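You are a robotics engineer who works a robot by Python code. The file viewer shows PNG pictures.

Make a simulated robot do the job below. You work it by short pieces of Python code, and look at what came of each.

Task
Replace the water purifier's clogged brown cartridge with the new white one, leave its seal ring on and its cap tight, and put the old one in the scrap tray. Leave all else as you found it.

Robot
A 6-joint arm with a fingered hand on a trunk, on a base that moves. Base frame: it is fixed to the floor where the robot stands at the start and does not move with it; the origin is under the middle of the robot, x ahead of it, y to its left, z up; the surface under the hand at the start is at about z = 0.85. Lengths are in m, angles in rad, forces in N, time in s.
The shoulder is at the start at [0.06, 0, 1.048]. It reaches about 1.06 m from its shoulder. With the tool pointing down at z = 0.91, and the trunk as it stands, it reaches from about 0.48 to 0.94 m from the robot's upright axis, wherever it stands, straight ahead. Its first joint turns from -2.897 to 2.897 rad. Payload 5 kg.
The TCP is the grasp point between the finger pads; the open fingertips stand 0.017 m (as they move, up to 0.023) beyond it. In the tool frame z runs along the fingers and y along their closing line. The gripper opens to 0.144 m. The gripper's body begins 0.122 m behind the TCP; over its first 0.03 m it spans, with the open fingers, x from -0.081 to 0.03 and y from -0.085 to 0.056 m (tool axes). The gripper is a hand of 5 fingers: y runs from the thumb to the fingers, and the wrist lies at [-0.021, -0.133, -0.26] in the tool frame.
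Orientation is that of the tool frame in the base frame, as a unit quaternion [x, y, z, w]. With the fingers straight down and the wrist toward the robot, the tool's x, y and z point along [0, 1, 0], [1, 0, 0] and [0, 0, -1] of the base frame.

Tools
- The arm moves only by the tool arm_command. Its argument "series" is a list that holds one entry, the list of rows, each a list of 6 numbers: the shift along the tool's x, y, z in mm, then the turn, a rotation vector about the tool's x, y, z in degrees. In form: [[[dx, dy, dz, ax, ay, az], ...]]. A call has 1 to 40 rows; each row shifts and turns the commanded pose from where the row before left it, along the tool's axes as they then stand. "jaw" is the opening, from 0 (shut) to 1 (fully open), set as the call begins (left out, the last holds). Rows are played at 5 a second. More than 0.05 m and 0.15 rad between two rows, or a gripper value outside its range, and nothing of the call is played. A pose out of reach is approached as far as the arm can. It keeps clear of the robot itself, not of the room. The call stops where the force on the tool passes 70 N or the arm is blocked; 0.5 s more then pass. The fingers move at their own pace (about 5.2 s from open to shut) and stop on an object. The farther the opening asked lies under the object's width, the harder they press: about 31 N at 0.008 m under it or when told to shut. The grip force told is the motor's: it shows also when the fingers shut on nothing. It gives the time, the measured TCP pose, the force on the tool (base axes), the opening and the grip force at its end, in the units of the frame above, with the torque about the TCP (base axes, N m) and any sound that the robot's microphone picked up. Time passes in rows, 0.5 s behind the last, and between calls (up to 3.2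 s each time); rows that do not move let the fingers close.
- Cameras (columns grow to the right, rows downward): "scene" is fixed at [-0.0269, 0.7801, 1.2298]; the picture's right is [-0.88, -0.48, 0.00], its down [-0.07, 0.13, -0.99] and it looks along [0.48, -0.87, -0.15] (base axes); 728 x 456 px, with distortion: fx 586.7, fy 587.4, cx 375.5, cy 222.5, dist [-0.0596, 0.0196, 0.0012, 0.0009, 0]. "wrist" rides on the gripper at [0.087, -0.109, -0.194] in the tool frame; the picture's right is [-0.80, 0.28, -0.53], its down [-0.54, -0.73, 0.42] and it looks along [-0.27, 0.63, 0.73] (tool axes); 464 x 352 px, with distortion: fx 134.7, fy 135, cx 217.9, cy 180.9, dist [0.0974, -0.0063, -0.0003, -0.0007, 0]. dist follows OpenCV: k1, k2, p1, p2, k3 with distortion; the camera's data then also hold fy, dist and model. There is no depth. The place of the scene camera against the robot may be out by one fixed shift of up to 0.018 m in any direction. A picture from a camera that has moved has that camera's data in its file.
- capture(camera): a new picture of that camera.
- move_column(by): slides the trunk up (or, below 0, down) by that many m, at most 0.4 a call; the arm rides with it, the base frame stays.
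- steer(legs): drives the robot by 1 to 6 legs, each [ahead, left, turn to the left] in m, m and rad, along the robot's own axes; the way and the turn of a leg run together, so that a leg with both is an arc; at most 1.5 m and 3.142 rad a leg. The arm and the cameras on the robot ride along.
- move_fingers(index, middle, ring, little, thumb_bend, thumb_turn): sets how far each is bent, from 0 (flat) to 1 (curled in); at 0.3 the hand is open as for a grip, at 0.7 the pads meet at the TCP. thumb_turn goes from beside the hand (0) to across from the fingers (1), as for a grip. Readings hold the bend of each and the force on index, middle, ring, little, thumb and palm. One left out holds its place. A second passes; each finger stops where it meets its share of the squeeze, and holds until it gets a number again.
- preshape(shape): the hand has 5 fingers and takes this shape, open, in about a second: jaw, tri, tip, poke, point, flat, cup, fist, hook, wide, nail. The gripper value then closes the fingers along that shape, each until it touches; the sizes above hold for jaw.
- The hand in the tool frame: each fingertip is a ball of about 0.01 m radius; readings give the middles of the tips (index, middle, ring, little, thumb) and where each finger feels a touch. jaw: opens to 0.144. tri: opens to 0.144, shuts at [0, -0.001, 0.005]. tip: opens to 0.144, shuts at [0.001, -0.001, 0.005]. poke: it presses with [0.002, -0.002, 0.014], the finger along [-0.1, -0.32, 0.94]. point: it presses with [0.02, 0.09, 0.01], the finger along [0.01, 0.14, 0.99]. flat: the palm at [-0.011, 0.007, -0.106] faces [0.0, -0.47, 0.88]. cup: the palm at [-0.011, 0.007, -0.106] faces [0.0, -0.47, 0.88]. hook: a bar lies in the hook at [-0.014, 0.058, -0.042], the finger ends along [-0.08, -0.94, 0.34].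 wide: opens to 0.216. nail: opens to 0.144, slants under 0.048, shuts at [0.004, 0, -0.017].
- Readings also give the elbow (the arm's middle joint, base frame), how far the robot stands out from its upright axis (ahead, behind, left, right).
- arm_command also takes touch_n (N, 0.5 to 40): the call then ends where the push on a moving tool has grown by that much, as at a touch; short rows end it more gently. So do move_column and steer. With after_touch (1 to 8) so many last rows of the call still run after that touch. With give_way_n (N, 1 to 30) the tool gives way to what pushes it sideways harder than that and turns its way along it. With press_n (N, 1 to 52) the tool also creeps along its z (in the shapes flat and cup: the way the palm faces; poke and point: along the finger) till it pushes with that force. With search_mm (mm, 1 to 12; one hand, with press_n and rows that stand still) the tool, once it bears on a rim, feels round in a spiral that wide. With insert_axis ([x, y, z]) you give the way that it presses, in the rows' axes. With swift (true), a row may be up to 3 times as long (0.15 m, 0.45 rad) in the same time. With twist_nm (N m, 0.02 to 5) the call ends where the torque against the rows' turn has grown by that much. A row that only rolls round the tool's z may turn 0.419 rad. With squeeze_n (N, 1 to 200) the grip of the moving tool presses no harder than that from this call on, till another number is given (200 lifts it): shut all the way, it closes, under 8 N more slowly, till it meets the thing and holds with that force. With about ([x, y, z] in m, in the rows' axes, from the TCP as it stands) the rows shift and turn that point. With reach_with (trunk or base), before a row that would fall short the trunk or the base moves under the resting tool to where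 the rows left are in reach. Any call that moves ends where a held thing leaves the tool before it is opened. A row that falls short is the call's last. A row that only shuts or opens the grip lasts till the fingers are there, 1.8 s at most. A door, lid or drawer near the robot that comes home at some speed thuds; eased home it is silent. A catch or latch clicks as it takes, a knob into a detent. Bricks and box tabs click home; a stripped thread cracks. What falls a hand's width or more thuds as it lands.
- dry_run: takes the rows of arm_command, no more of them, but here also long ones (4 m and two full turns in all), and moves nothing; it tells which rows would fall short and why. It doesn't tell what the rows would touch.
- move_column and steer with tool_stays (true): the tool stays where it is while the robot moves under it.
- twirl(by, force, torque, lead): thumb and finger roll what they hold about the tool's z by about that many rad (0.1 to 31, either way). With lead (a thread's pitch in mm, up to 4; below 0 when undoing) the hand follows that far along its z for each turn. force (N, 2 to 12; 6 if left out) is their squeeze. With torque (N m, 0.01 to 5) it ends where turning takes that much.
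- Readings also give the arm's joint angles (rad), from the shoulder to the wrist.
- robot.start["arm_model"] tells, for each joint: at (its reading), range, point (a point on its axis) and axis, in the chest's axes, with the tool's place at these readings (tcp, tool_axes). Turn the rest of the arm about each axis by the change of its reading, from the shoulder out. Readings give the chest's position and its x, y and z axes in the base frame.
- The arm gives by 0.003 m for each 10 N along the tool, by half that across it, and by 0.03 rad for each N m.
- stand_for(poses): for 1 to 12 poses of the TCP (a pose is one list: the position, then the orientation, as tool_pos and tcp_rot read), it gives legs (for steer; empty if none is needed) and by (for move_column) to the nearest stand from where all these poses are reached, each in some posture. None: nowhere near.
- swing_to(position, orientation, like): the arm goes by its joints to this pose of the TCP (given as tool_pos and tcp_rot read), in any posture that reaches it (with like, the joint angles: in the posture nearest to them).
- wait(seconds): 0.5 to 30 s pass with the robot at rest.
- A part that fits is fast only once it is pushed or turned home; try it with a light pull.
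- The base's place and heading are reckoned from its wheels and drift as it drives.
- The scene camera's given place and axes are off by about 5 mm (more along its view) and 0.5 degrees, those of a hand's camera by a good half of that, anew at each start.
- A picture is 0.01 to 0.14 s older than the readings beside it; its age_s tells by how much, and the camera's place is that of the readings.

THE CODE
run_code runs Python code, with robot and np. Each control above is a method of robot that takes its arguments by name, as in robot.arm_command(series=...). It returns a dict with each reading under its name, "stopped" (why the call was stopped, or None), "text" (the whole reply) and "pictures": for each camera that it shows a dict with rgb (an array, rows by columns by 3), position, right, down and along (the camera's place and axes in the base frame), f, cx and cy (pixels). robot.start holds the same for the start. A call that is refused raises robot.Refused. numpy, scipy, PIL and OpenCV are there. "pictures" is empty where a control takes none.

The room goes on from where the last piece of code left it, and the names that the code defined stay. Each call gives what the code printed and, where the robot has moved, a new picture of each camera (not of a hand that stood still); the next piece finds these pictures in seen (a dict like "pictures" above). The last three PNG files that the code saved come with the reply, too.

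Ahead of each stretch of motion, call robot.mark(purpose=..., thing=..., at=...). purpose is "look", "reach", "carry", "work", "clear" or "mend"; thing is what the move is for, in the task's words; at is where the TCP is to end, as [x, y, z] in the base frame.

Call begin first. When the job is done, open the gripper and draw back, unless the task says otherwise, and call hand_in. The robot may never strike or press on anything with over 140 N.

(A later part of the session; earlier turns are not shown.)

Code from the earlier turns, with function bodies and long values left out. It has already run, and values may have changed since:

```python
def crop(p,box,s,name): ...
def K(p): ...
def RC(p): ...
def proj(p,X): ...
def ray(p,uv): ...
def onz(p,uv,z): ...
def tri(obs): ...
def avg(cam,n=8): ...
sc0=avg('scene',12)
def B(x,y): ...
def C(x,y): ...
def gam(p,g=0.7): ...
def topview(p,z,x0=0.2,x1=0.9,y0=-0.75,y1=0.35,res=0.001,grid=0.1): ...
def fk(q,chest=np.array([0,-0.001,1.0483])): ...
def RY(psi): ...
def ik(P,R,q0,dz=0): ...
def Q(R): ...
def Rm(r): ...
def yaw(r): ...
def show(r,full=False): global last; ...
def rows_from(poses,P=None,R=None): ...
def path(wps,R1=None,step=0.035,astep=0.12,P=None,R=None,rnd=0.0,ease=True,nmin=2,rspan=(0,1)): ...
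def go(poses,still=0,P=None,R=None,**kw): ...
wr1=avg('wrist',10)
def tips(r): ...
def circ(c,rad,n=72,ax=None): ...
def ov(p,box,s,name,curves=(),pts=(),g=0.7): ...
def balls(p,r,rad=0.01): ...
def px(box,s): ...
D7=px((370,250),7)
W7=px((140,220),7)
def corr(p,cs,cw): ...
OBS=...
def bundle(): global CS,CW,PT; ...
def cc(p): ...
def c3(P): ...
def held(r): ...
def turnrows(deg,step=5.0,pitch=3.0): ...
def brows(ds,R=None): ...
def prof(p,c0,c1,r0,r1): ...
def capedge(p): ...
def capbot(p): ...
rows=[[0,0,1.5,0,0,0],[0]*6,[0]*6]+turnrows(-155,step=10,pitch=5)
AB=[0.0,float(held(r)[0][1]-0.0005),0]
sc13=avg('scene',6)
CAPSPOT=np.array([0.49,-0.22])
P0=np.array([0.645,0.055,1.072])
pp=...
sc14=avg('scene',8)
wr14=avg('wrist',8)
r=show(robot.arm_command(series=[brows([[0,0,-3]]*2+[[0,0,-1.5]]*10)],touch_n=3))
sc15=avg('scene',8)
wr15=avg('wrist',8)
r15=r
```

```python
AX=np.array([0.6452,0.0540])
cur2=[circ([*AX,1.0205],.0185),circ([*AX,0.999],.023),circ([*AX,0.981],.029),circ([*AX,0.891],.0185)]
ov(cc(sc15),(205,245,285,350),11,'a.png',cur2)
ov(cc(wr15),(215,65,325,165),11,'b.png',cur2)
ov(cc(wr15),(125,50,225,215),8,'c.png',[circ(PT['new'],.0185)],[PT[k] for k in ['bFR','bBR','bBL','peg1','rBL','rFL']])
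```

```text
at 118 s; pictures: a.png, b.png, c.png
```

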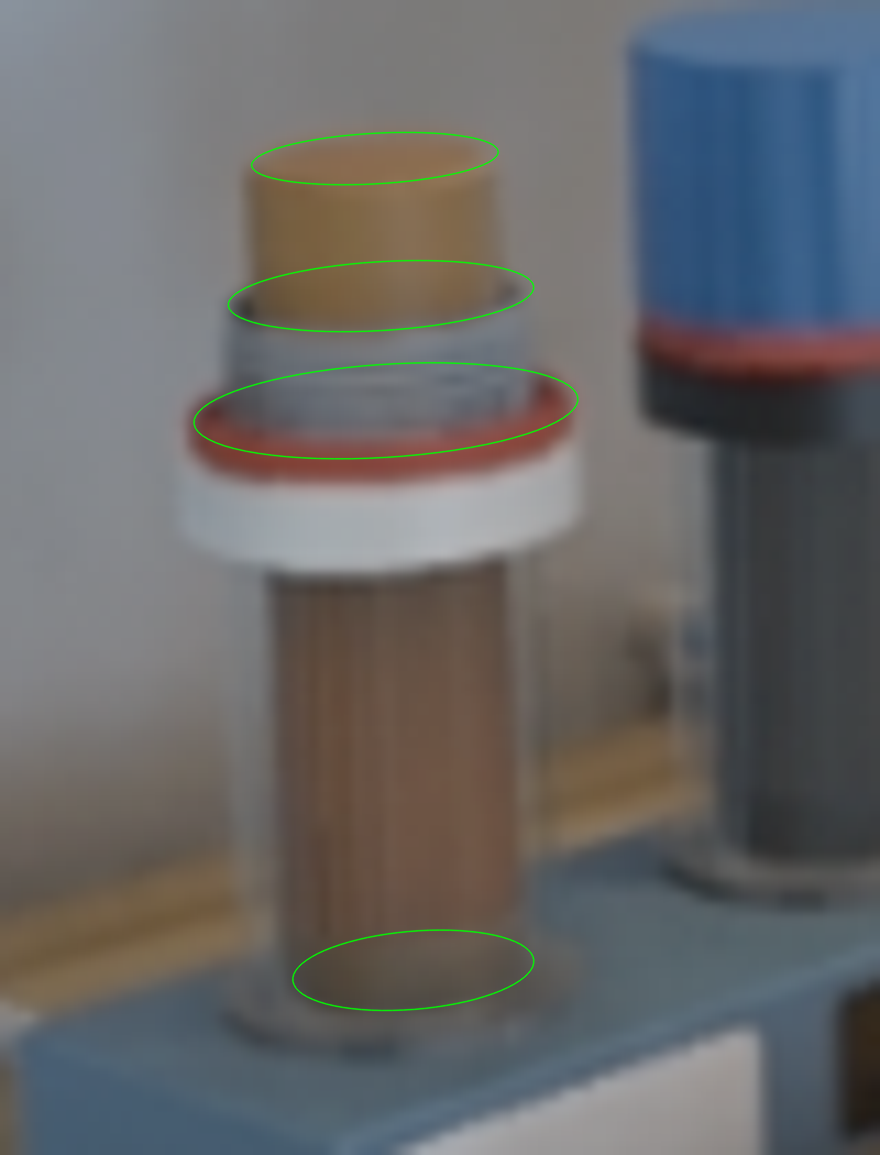

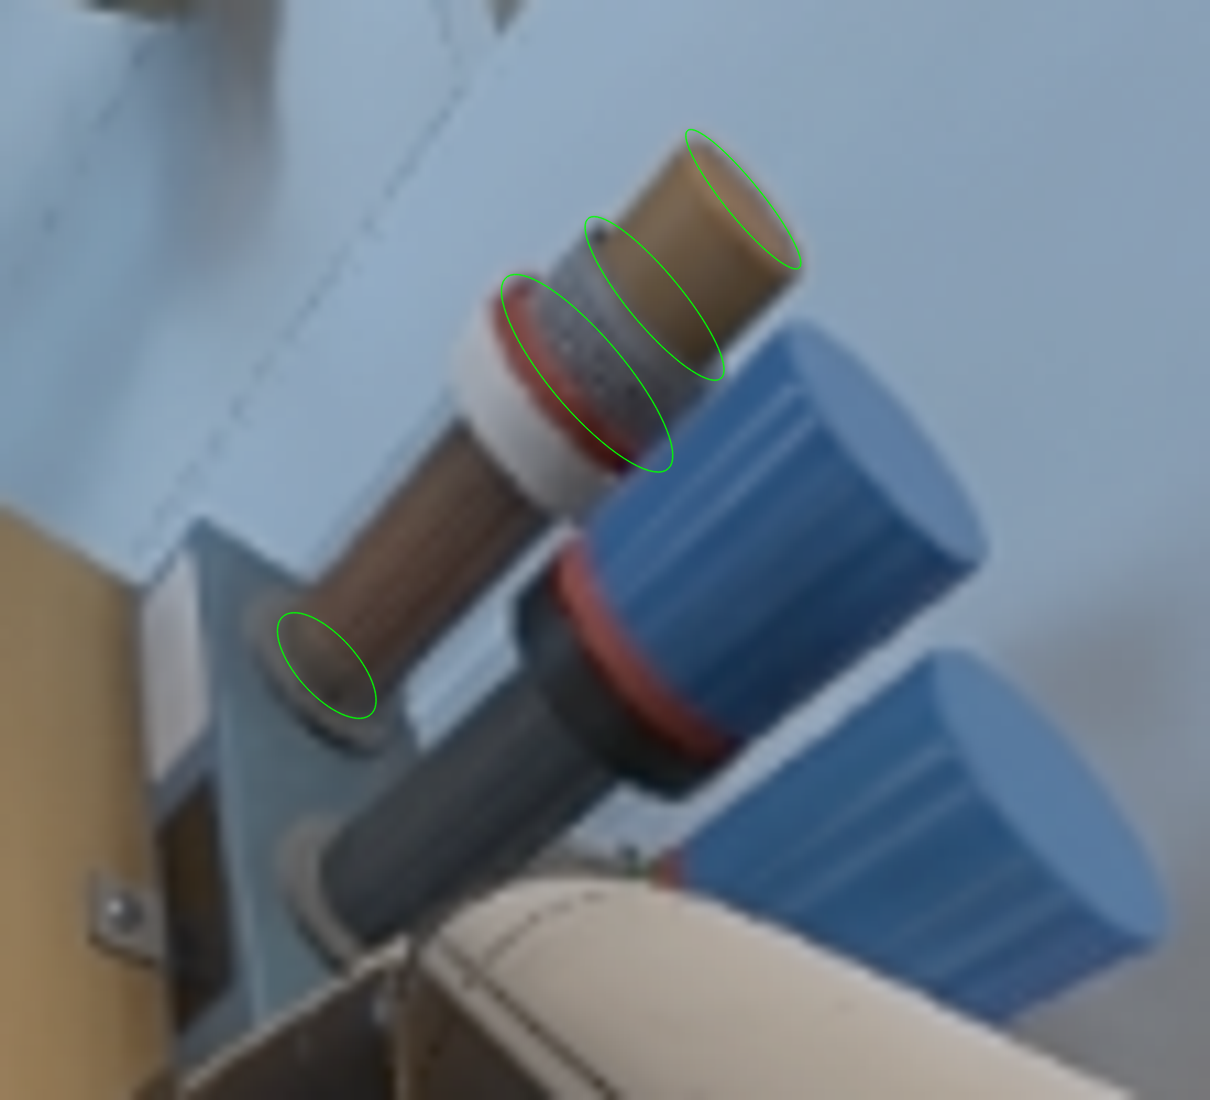

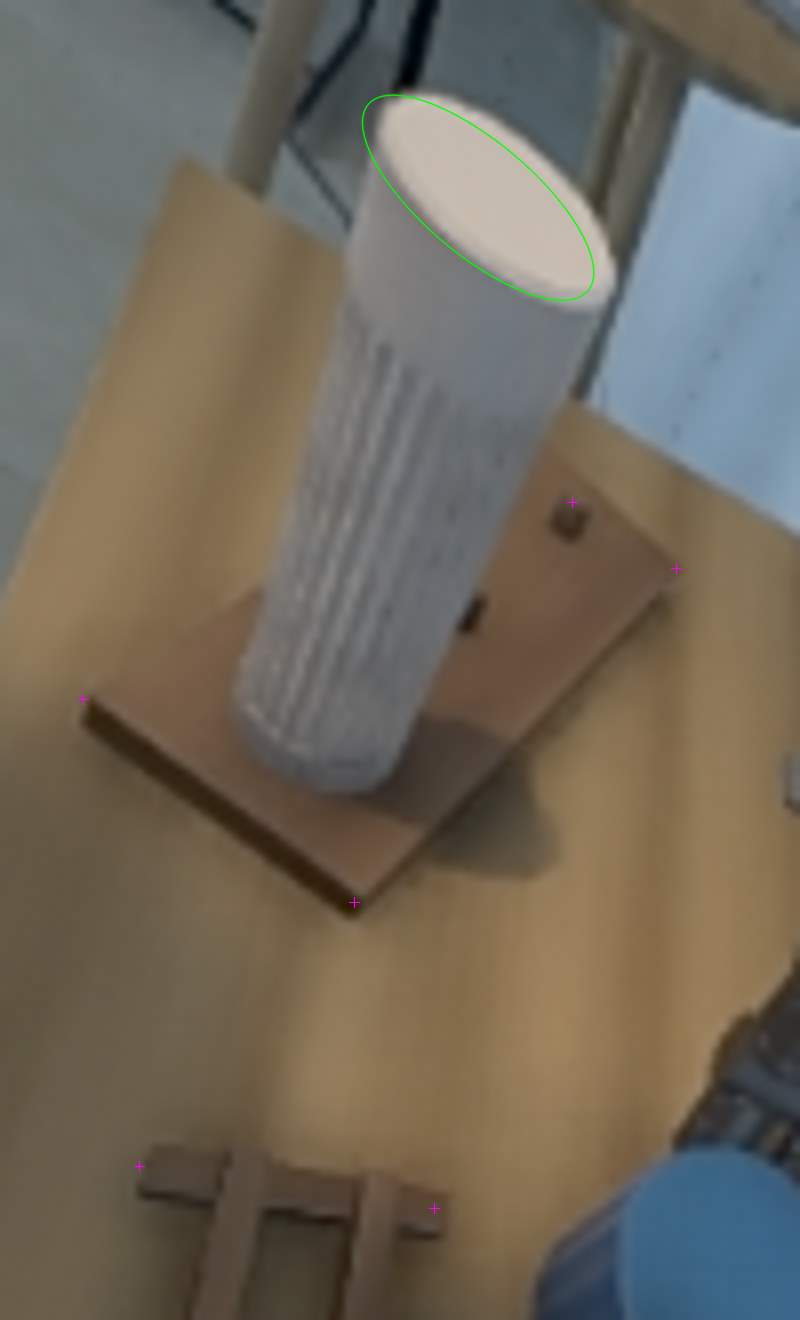

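```python
W8=px((125,50),8); W11=px((215,65),11)
OBS['new'].append((wr15,W8(494,200),.4)); OBS['bFR'].append((wr15,W8(88,695),.5)); OBS['bBR'].append((wr15,W8(358,902),.5)); OBS['bBL'].append((wr15,W8(678,572),.6)); OBS['peg1'].append((wr15,W8(573,503),.6))
OBS['rBL'].append((wr15,W8(444,1212),.6)); OBS['rFL'].append((wr15,W8(144,1165),.6)); OBS['screw'].append((wr15,W11(124,912),.5))
OBS['cap2'].append((wr15,W11(890,443),.4)); OBS['cap3'].append((wr15,W11(1052,795),.4))
bundle()
TR=np.array([onz(cc(sc0),D7(*uv),0.892) for uv in [(485,201),(662,133),(1155,213),(1008,290)]]); print(TR,TR.mean(0))
print([onz(cc(wr1),W7(*uv),0.892) for uv in [(1055,85),(1202,462),(1295,405)]])
CAPREST=dict(r15)
robot.mark(purpose='clear',thing='cap',at=[0.49,-0.217,0.93])
r=show(robot.arm_command(series=[[[0]*6]],jaw=0.48))
robot.mark(purpose='reach',thing='brown cartridge',at=[*AX,1.0165])
r=go(path([[0.49,-0.217,1.03],[0.55,-0.06,1.075],[*AX,1.075],[*AX,1.045]],RY(60),rnd=0.06,step=0.033))
sc16=avg('scene',8); wr16=avg('wrist',8); r16=r
ov(cc(sc16),(180,190,310,320),8,'a.png',cur2)
ov(cc(wr16),(145,160,265,275),9,'b.png',cur2)
```

```text
cs [-0.003   0.0008  0.0008  0.0022  0.0048 -0.0059] cw [ 0.0019 -0.001  -0.0045 -0.002  -0.0037 -0.0045] rms 0.6366459475075489 max 2.7697012116669435
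cap1 [0.6447 0.0553 1.0259] [0.0007 0.0009 0.0013]
cap2 [ 0.6318 -0.0347  1.0253] [0.0009 0.0009 0.0012]
cap3 [ 0.6181 -0.1236  1.0248] [0.001  0.0009 0.0012]
new [ 0.4098 -0.068   0.9908] [0.0009 0.0009 0.0012]
bFR [ 0.3652 -0.0737  0.8611] [0.001  0.0013 0.0015]
bBR [ 0.4212 -0.1127  0.8587] [0.0011 0.0014 0.0022]
bBL [0.5339 0.05   0.861 ] [0.001  0.0012 0.0015]
bFL [0.478  0.0883 0.8606] [0.0011 0.0014 0.0017]
peg1 [0.488  0.0441 0.873 ] [0.001  0.0012 0.0015]
peg2 [ 0.4492 -0.0119  0.872 ] [0.0011 0.0016 0.0016]
rBL [ 0.4398 -0.1885  0.8539] [0.0012 0.0011 0.0018]
rFL [ 0.3819 -0.1802  0.8545] [0.0011 0.0011 0.0018]
screw [ 0.5802 -0.0264  0.8564] [0.0013 0.0013 0.0016]
[[ 0.4948 -0.4484  0.892 ]
 [ 0.4775 -0.5676  0.892 ]
 [ 0.2938 -0.5342  0.892 ]
 [ 0.31   -0.42    0.892 ]] [ 0.394  -0.4925  0.892 ]
[array([ 0.4935, -0.4517,  0.892 ]), array([ 0.3087, -0.4179,  0.892 ]), array([ 0.2904, -0.5335,  0.892 ])]
t 119.8 stop None pos [ 0.4886 -0.2173  0.8877] yaw 60.2 zaxis [-0.0019  0.0005 -1.    ] 
  F [0.0, -0.6, 0.3] M [0.01, 0.03, 0.02] w 0.0694 gf 0.0 ff [0.0, 0.1, 0.0, 0.1, 0.0, 0.0]
    mean force: [0.06, 0.13, 0.06]
    joints allow a turn about the tool's z of: [1.222, -0.524]
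t 124.3 stop None pos [0.6462 0.0523 1.0443] yaw 60.2 zaxis [-0.0019  0.0005 -1.    ] 
  F [0.0, -0.4, -0.9] M [0.01, -0.02, 0.01] w 0.069 gf 0.1 ff [0.0, 0.0, 0.0, 0.1, 0.0, 0.1]
    joints allow a turn about the tool's z of: [3.316, -1.047]
at 124 s; pictures: scene, wrist, a.png, b.png
```

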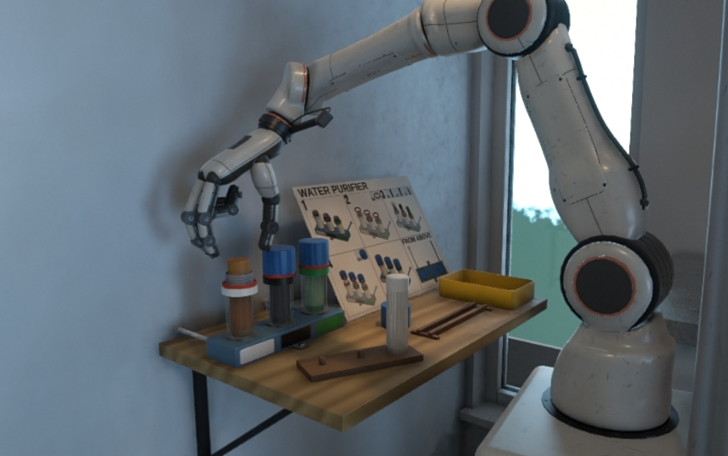

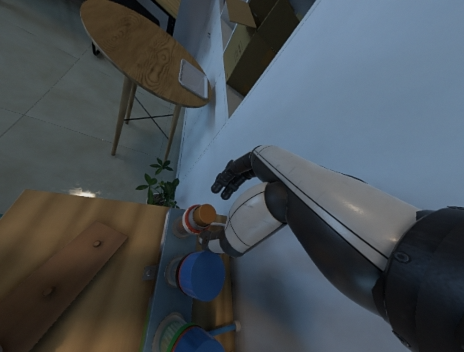

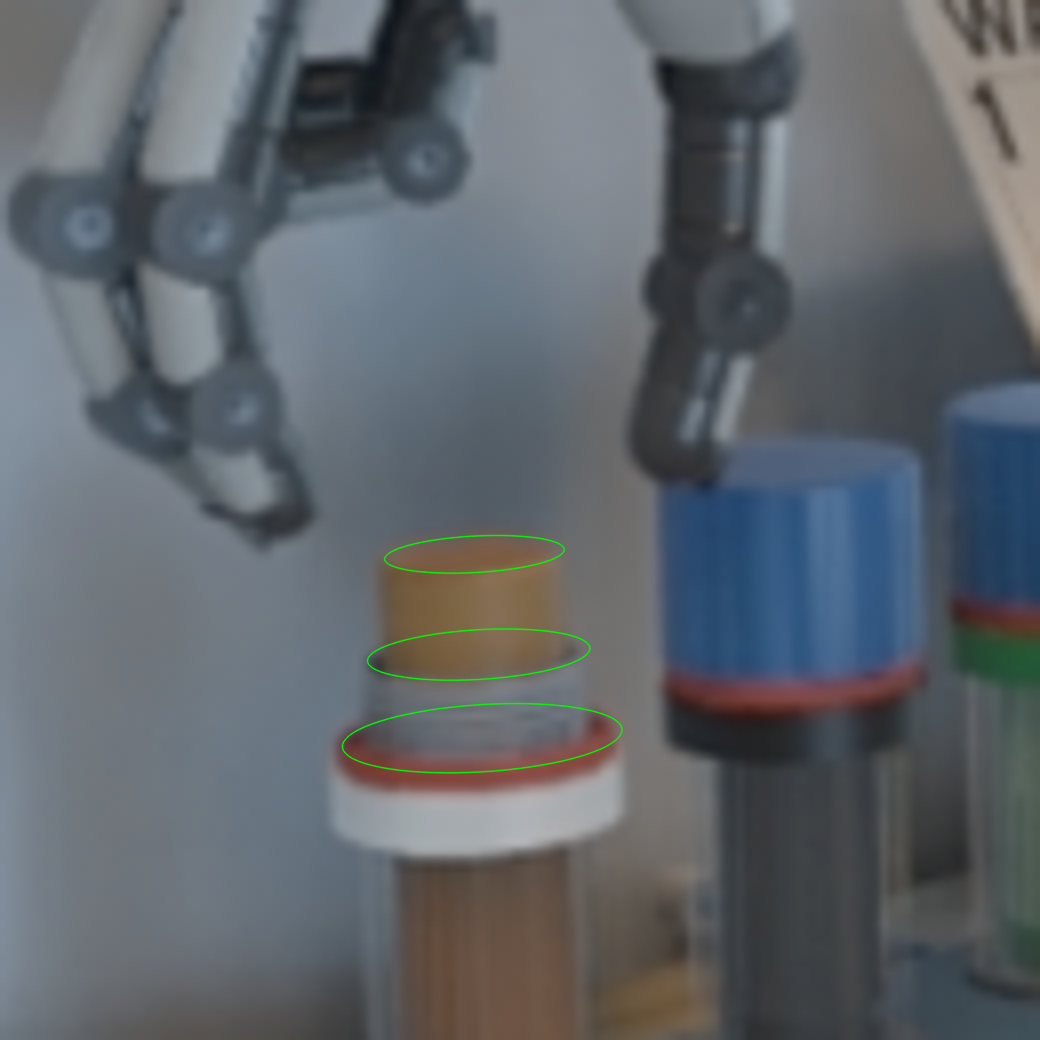

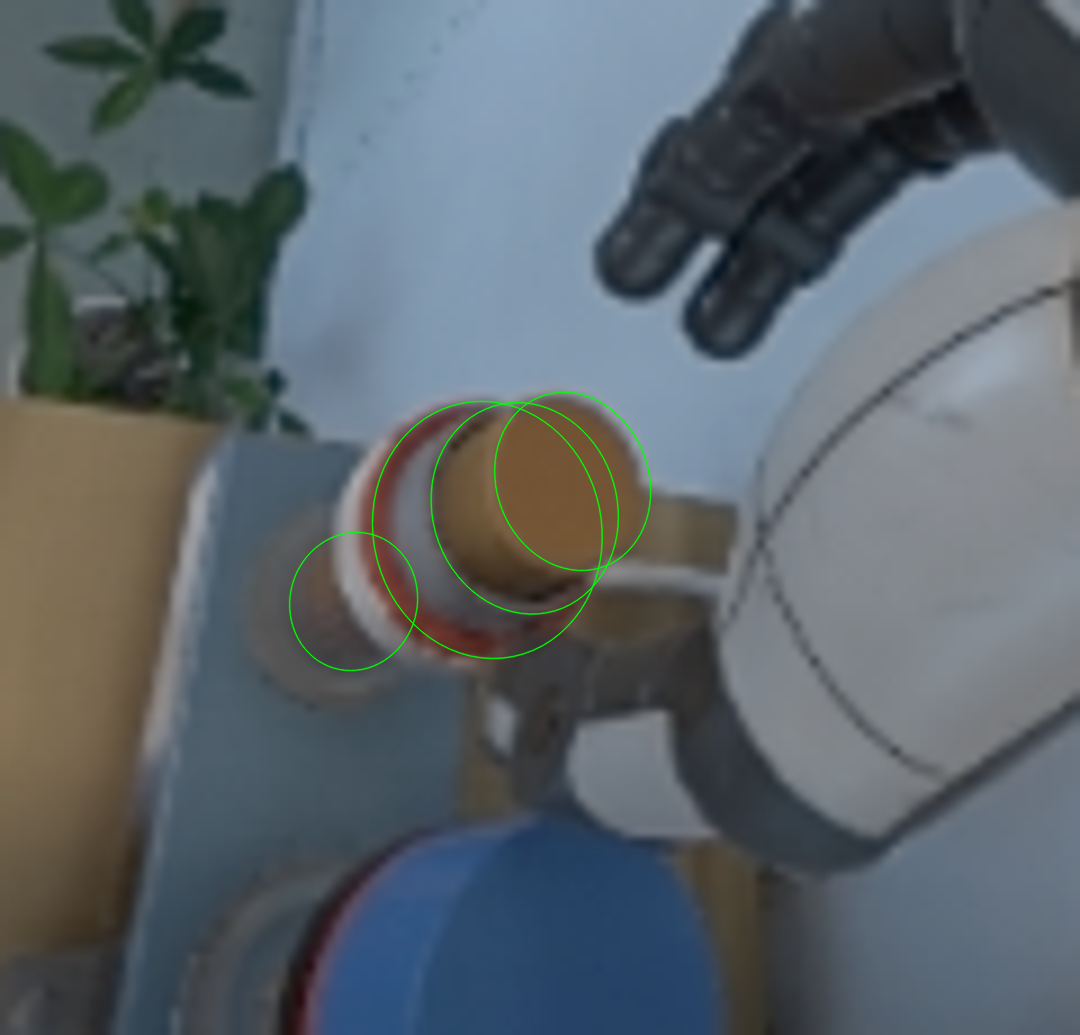

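```python
robot.mark(purpose='reach',thing='brown cartridge',at=[*AX,1.0165])
r=go(path([[0.6455,0.0538,1.0165]],RY(60),step=0.008),jaw=0.32)
r=show(robot.arm_command(series=[[[0]*6]],jaw=0.0,squeeze_n=20)); print(held(r),r['fingertips'])
sc17=avg('scene',8); wr17=avg('wrist',8); r17=r
ov(cc(sc17),(180,190,310,320),8,'a.png')
ov(cc(wr17),(145,160,265,275),9,'b.png')
```

```text
t 125.9 stop None pos [0.6458 0.0539 1.0173] yaw 59.6 zaxis [-0.0033  0.003  -1.    ] 
  F [0.1, 0.1, 0.8] M [-0.04, -0.02, 0.01] w 0.0452 gf 0.0 ff [0.1, 0.0, 0.0, 0.0, 0.1, 0.0]
    joints allow a turn about the tool's z of: [0.873, -1.047]
t 127.4 stop None pos [0.6458 0.0538 1.017 ] yaw 59.6 zaxis [-0.0033  0.003  -1.    ] 
  F [-0.6, -0.2, -0.4] M [-0.05, 0.02, 0.0] w 0.0294 gf 20.2 ff [8.1, 7.7, 0.0, 0.1, 17.7, 0.0]
    mean force: [-0.24, -0.28, 0.15]
    touch: [[0.0077, 0.018, 0.0051], [-0.0085, 0.0175, 0.0058], -, -, [0.0014, -0.0177, 0.0037]]
    joints allow a turn about the tool's z of: [0.873, -1.047]
(array([0.0001, 0.0002]), np.float64(0.026378714432259826), array([0.6458, 0.054 , 1.012 ])) [[0.012, 0.0237, 0.0062], [-0.0131, 0.023, 0.0059], [-0.0344, -0.0098, -0.0863], [-0.051, -0.0101, -0.0944], [0.0011, -0.0262, 0.0039]]
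at 127 s; pictures: scene, wrist, a.png, b.png
```

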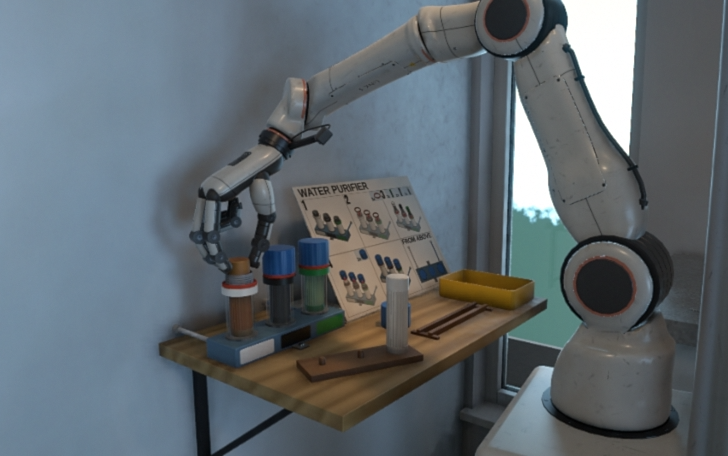

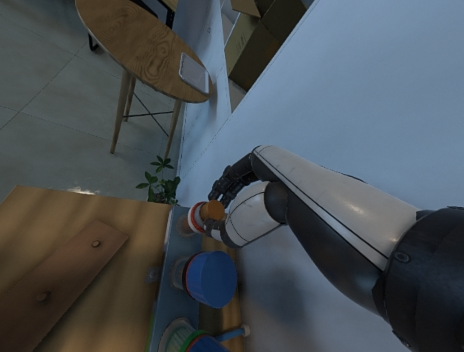

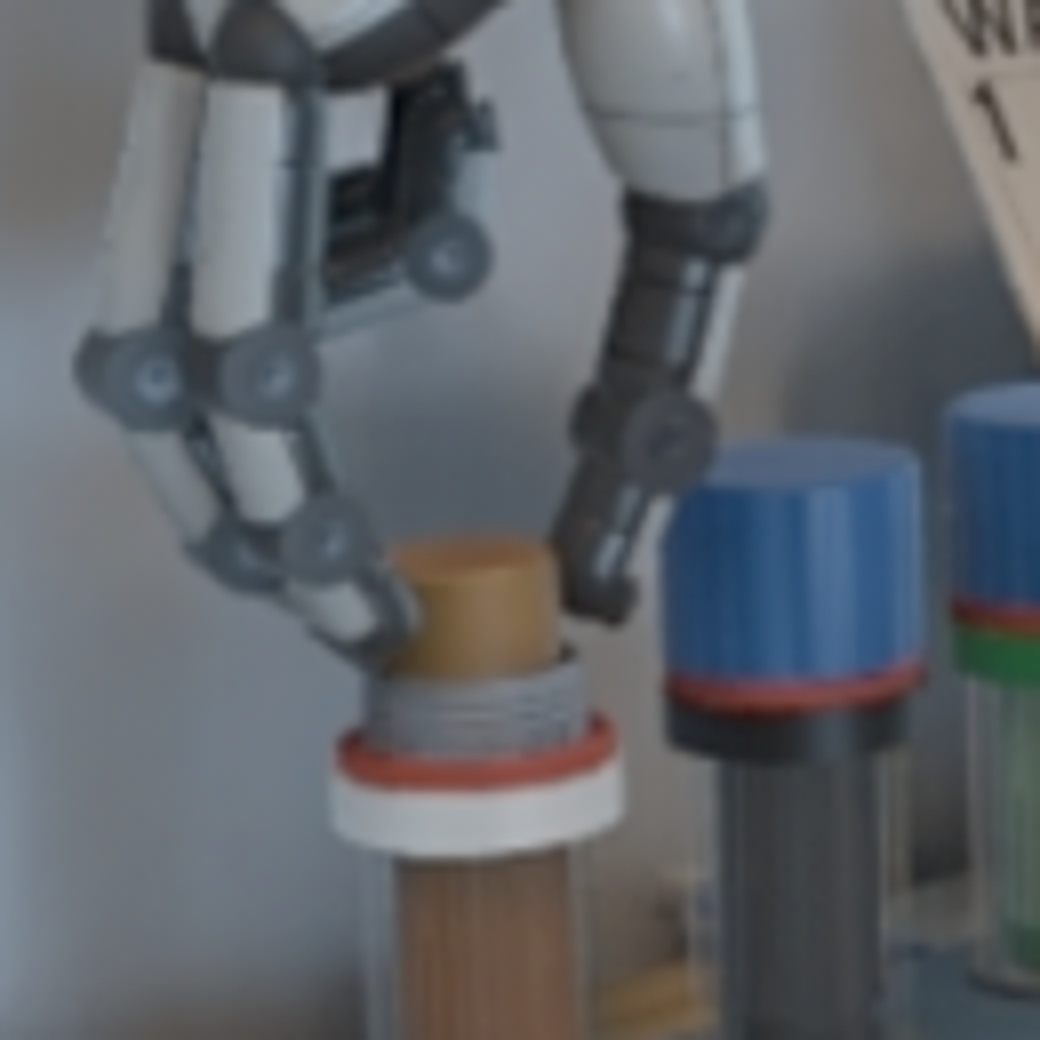

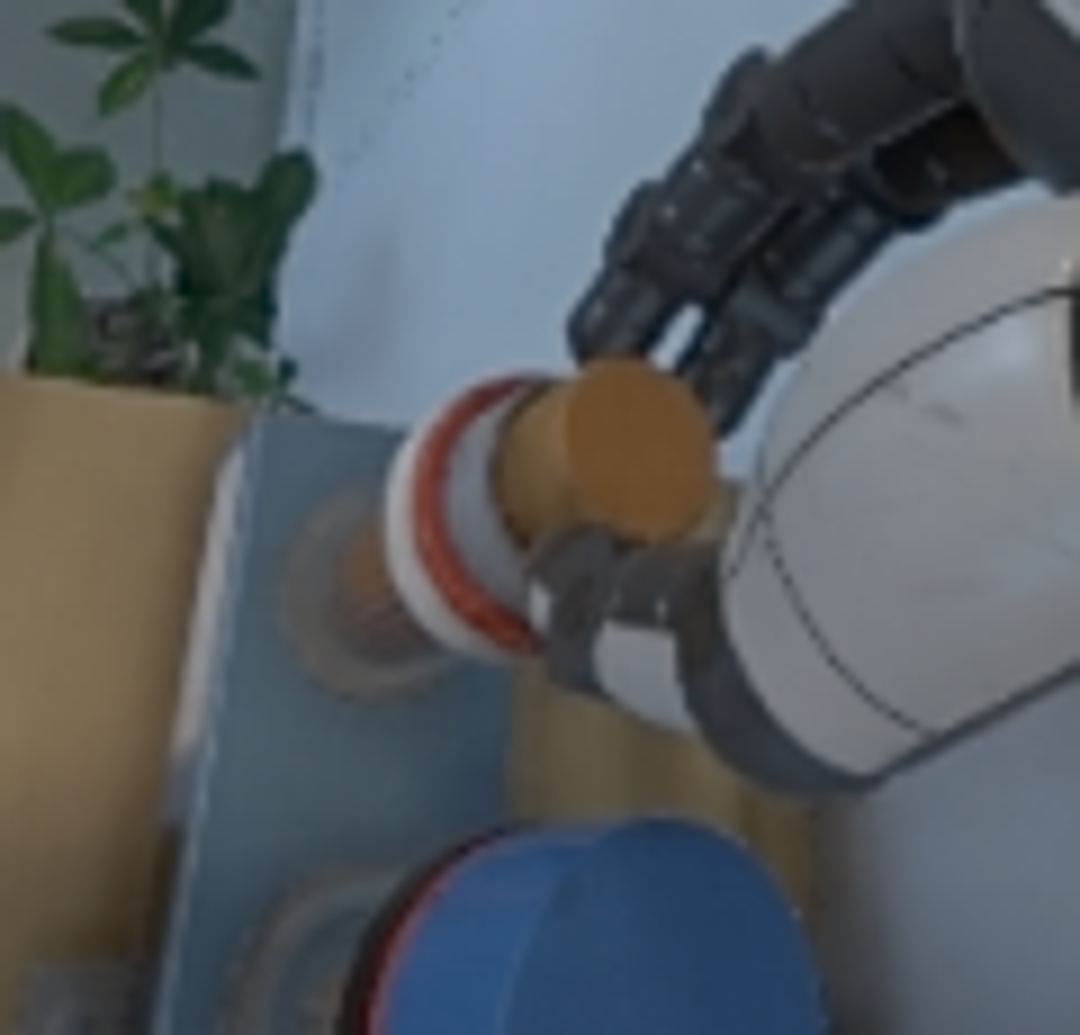

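```python
robot.mark(purpose='carry',thing='brown cartridge',at=[0.6455,0.054,1.142])
r=show(robot.arm_command(series=[[[0,0,-1,0,0,0],[0,0,-2,0,0,0],[0,0,-3,0,0,0],[0,0,-4,0,0,0]]+[[0,0,-5,0,0,0]]*3],touch_n=12)); print(held(r))
if r['stopped'] is None and r['finger forces'][4]>10:
    r=show(robot.arm_command(series=[[[0,0,-d,0,0,0] for d in [5,9,12,12,12,12,12,12,9,5]]])); print(held(r))
sc18=avg('scene',8); wr18=avg('wrist',8); r18=r
ov(cc(sc18),(180,160,310,350),6,'a.png')
ov(cc(wr18),(145,160,265,275),9,'b.png')
```

```text
t 129.2 stop None pos [0.6454 0.0552 1.0417] yaw 59.6 zaxis [-0.0039  0.001  -1.    ] 
  F [-0.1, -0.1, -1.4] M [0.02, -0.02, 0.01] w 0.0294 gf 19.4 ff [8.2, 8.1, 0.1, 0.0, 17.6, 0.0]
    touch: [[0.0079, 0.0184, 0.0044], [-0.0099, 0.0172, 0.006], -, -, [0.0005, -0.0181, 0.0043]]
    joints allow a turn about the tool's z of: [3.316, -1.047]
(array([0.0001, 0.0001]), np.float64(0.026463761511218327), array([0.6453, 0.0553, 1.0367]))
t 131.7 stop None pos [0.6455 0.0547 1.1423] yaw 59.6 zaxis [-0.0039  0.001  -1.    ] 
  F [0.0, 1.2, -0.6] M [0.0, -0.02, 0.05] w 0.03 gf 20.3 ff [8.5, 8.4, 0.0, 0.1, 17.4, 0.0]
    touch: [[0.0073, 0.0181, 0.0046], [-0.0091, 0.0172, 0.0054], -, -, [0.0005, -0.0178, 0.0033]]
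    joints allow a turn about the tool's z of: [2.967, -0.873]
(array([0.0005, 0.0005]), np.float64(0.026307727817965372), array([0.6453, 0.0554, 1.1373]))
at 132 s; pictures: scene, wrist, a.png, b.png
```

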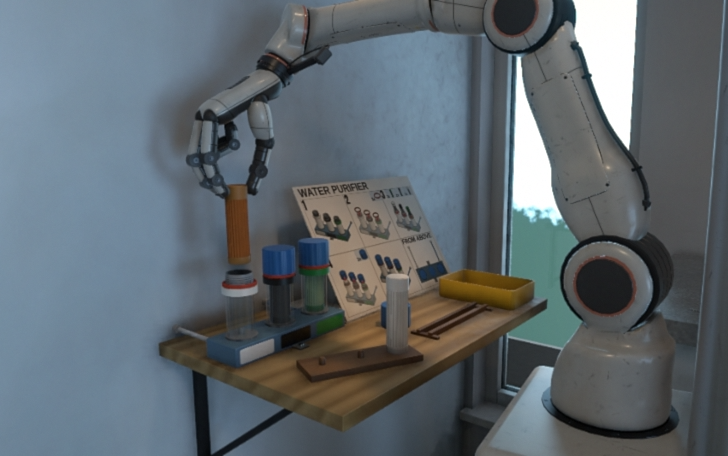

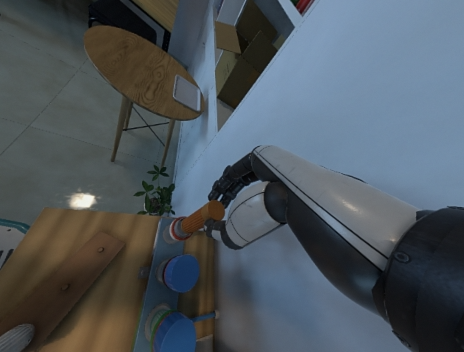

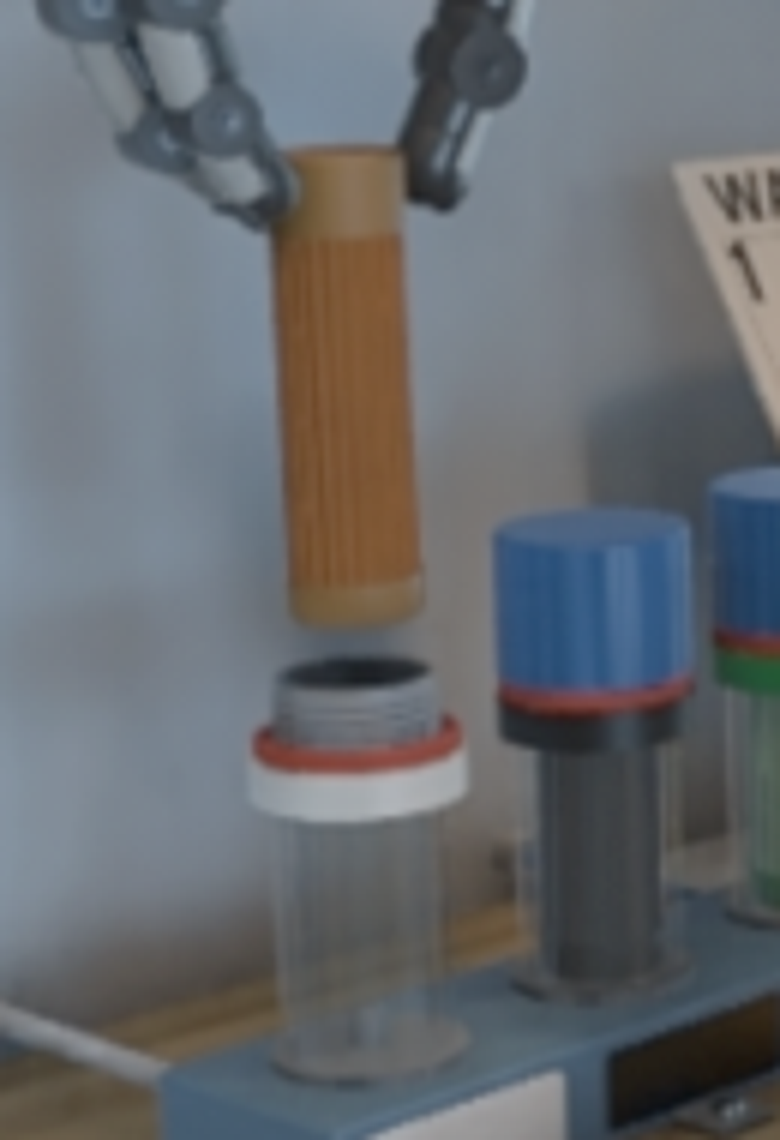

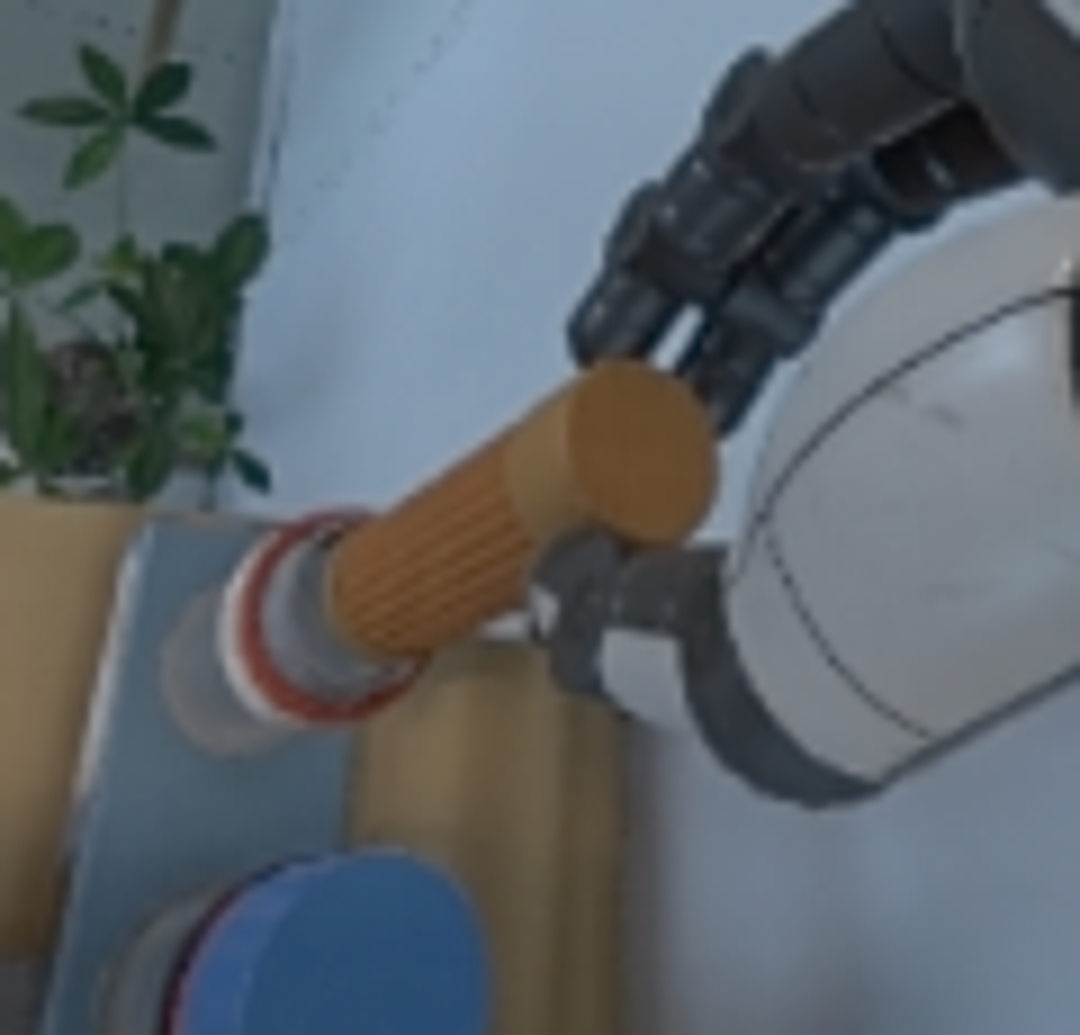

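```python
TC=np.array([0.394,-0.4925])
robot.mark(purpose='carry',thing='brown cartridge to the scrap tray',at=[*TC,0.982])
pp=path([[0.60,0.03,1.18],[0.50,-0.15,1.17],[*TC,1.11],[*TC,0.996]],RY(10),rnd=0.07,step=0.033,rspan=(0.05,0.8))
print(robot.dry_run(series=[rows_from(pp)])['text'])
r=go(pp); assert r['stopped'] is None
sc19=avg('scene',6); wr19=avg('wrist',6); r19=r
ov(cc(sc19),(420,180,560,320),7,'a.png')
ov(cc(wr19),(110,140,290,320),6,'b.png')
```

```text
every row is in reach
fingertips at the last pose, as now bent (base frame): [[0.417, -0.477, 0.99], [0.421, -0.502, 0.989], [0.396, -0.529, 1.087], [0.396, -0.546, 1.095], [0.37, -0.499, 0.991]]
t 137.6 stop None pos [ 0.3952 -0.4938  0.9939] yaw 10.0 zaxis [ 0.0028  0.0002 -1.    ] 
  F [0.6, -0.5, -0.3] M [0.01, 0.0, -0.01] w 0.0296 gf 19.1 ff [8.4, 8.9, 0.1, 0.0, 17.6, 0.0]
    touch: [[0.0076, 0.0182, 0.005], [-0.0093, 0.0172, 0.0054], -, -, [0.0009, -0.0176, 0.0043]]
    joints allow a turn about the tool's z of: [1.047, -0.873]
at 138 s; pictures: scene, wrist, a.png, b.png
```

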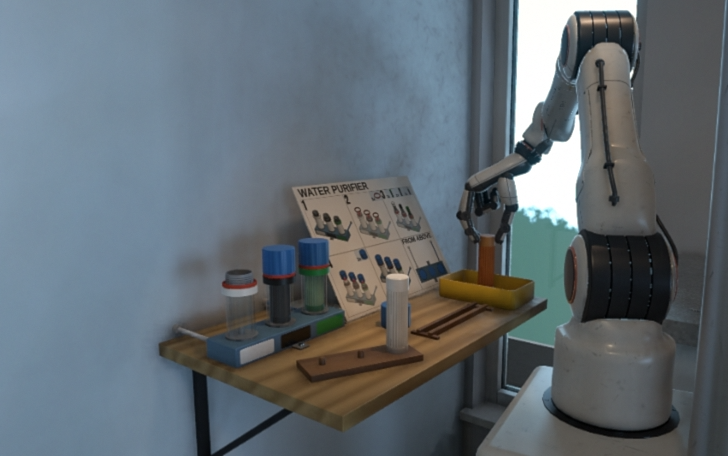

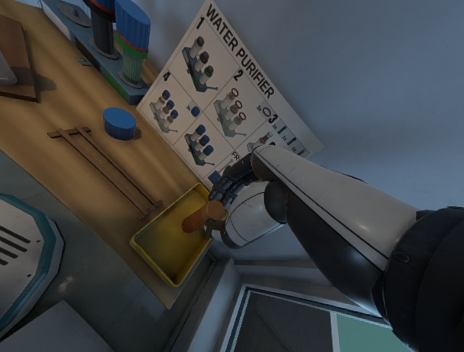

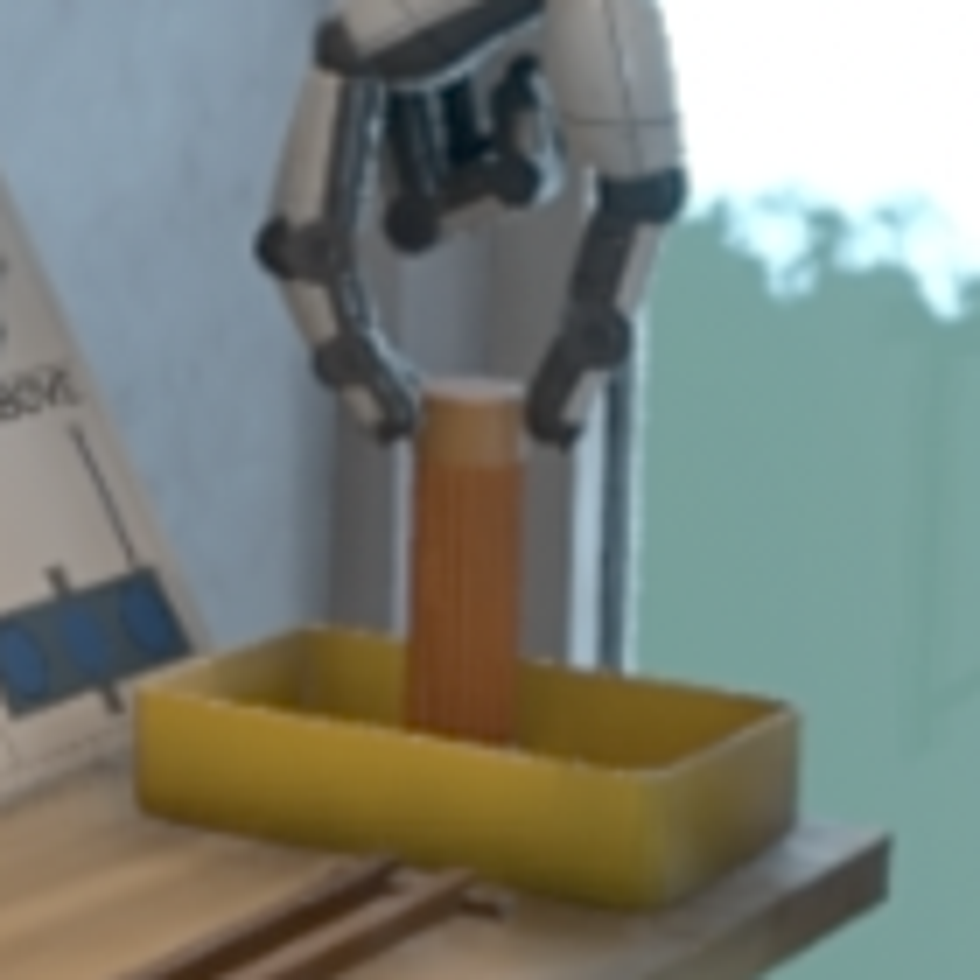

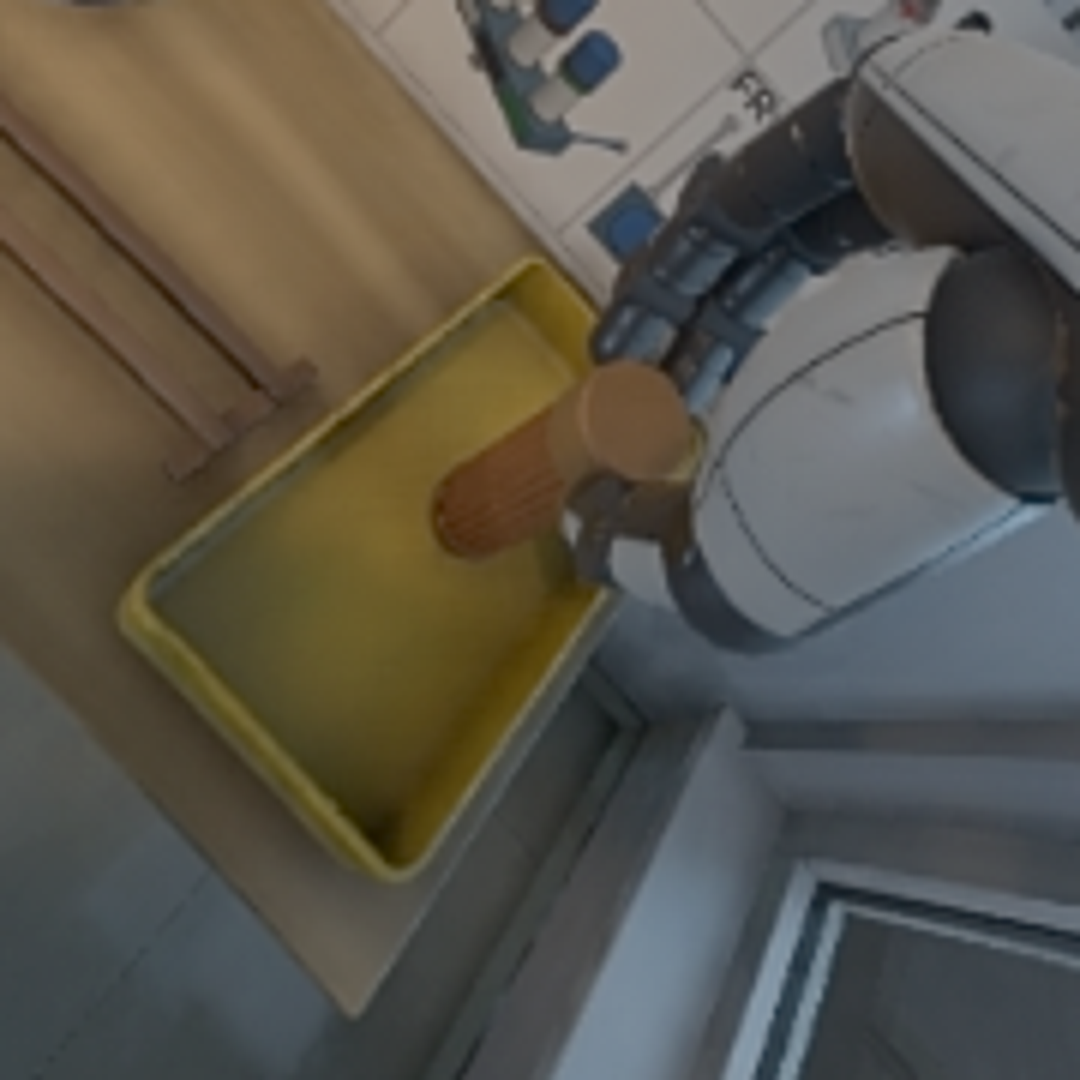

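```python
robot.mark(purpose='carry',thing='brown cartridge to the scrap tray',at=[*TC,0.982])
r=show(robot.arm_command(series=[brows([[0,0,-2.5]]*2+[[0,0,-1.5]]*11)],touch_n=3))
assert r['stopped'] is not None
robot.mark(purpose='clear',thing='brown cartridge',at=[*TC,1.03])
r=show(robot.arm_command(series=[[[0]*6]],jaw=0.40))
sc20=avg('scene',6); wr20=avg('wrist',6); r20=r
ov(cc(sc20),(420,180,560,320),7,'a.png')
ov(cc(wr20),(110,140,290,320),6,'b.png')
```

```text
t 140.1 stop stopped in row 10: the force on the tool changed by as much as was asked; the commanded pose now lies on the row's line, as far along as the tool got pos [ 0.3958 -0.4934  0.9811] yaw 10.0 zaxis [ 0.0028  0.0002 -1.    ] 
  F [0.1, -0.3, 0.4] M [0.01, 0.04, -0.01] w 0.0296 gf 19.9 ff [9.4, 8.4, 0.1, 0.1, 17.9, 0.1]
    touch: [[0.0073, 0.0184, 0.0056], [-0.0085, 0.0169, 0.0047], -, -, [0.0015, -0.0186, 0.0049]]
    joints allow a turn about the tool's z of: [0.873, -0.873]
    stopped in row 10: the force on the tool changed by as much as was asked; the commanded pose now lies on the row's line, as far along as the tool got
t 141.8 stop None pos [ 0.3958 -0.4934  0.981 ] yaw 10.0 zaxis [ 0.0028  0.0002 -1.    ] 
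  F [-0.1, -0.7, 0.1] M [0.02, -0.01, 0.01] w 0.0578 gf 0.1 ff [0.1, 0.1, 0.0, 0.0, 0.1, 0.0]
    mean force: [-0.13, 0.05, -0.08]
    joints allow a turn about the tool's z of: [0.873, -0.873]
at 142 s; pictures: scene, wrist, a.png, b.png
```

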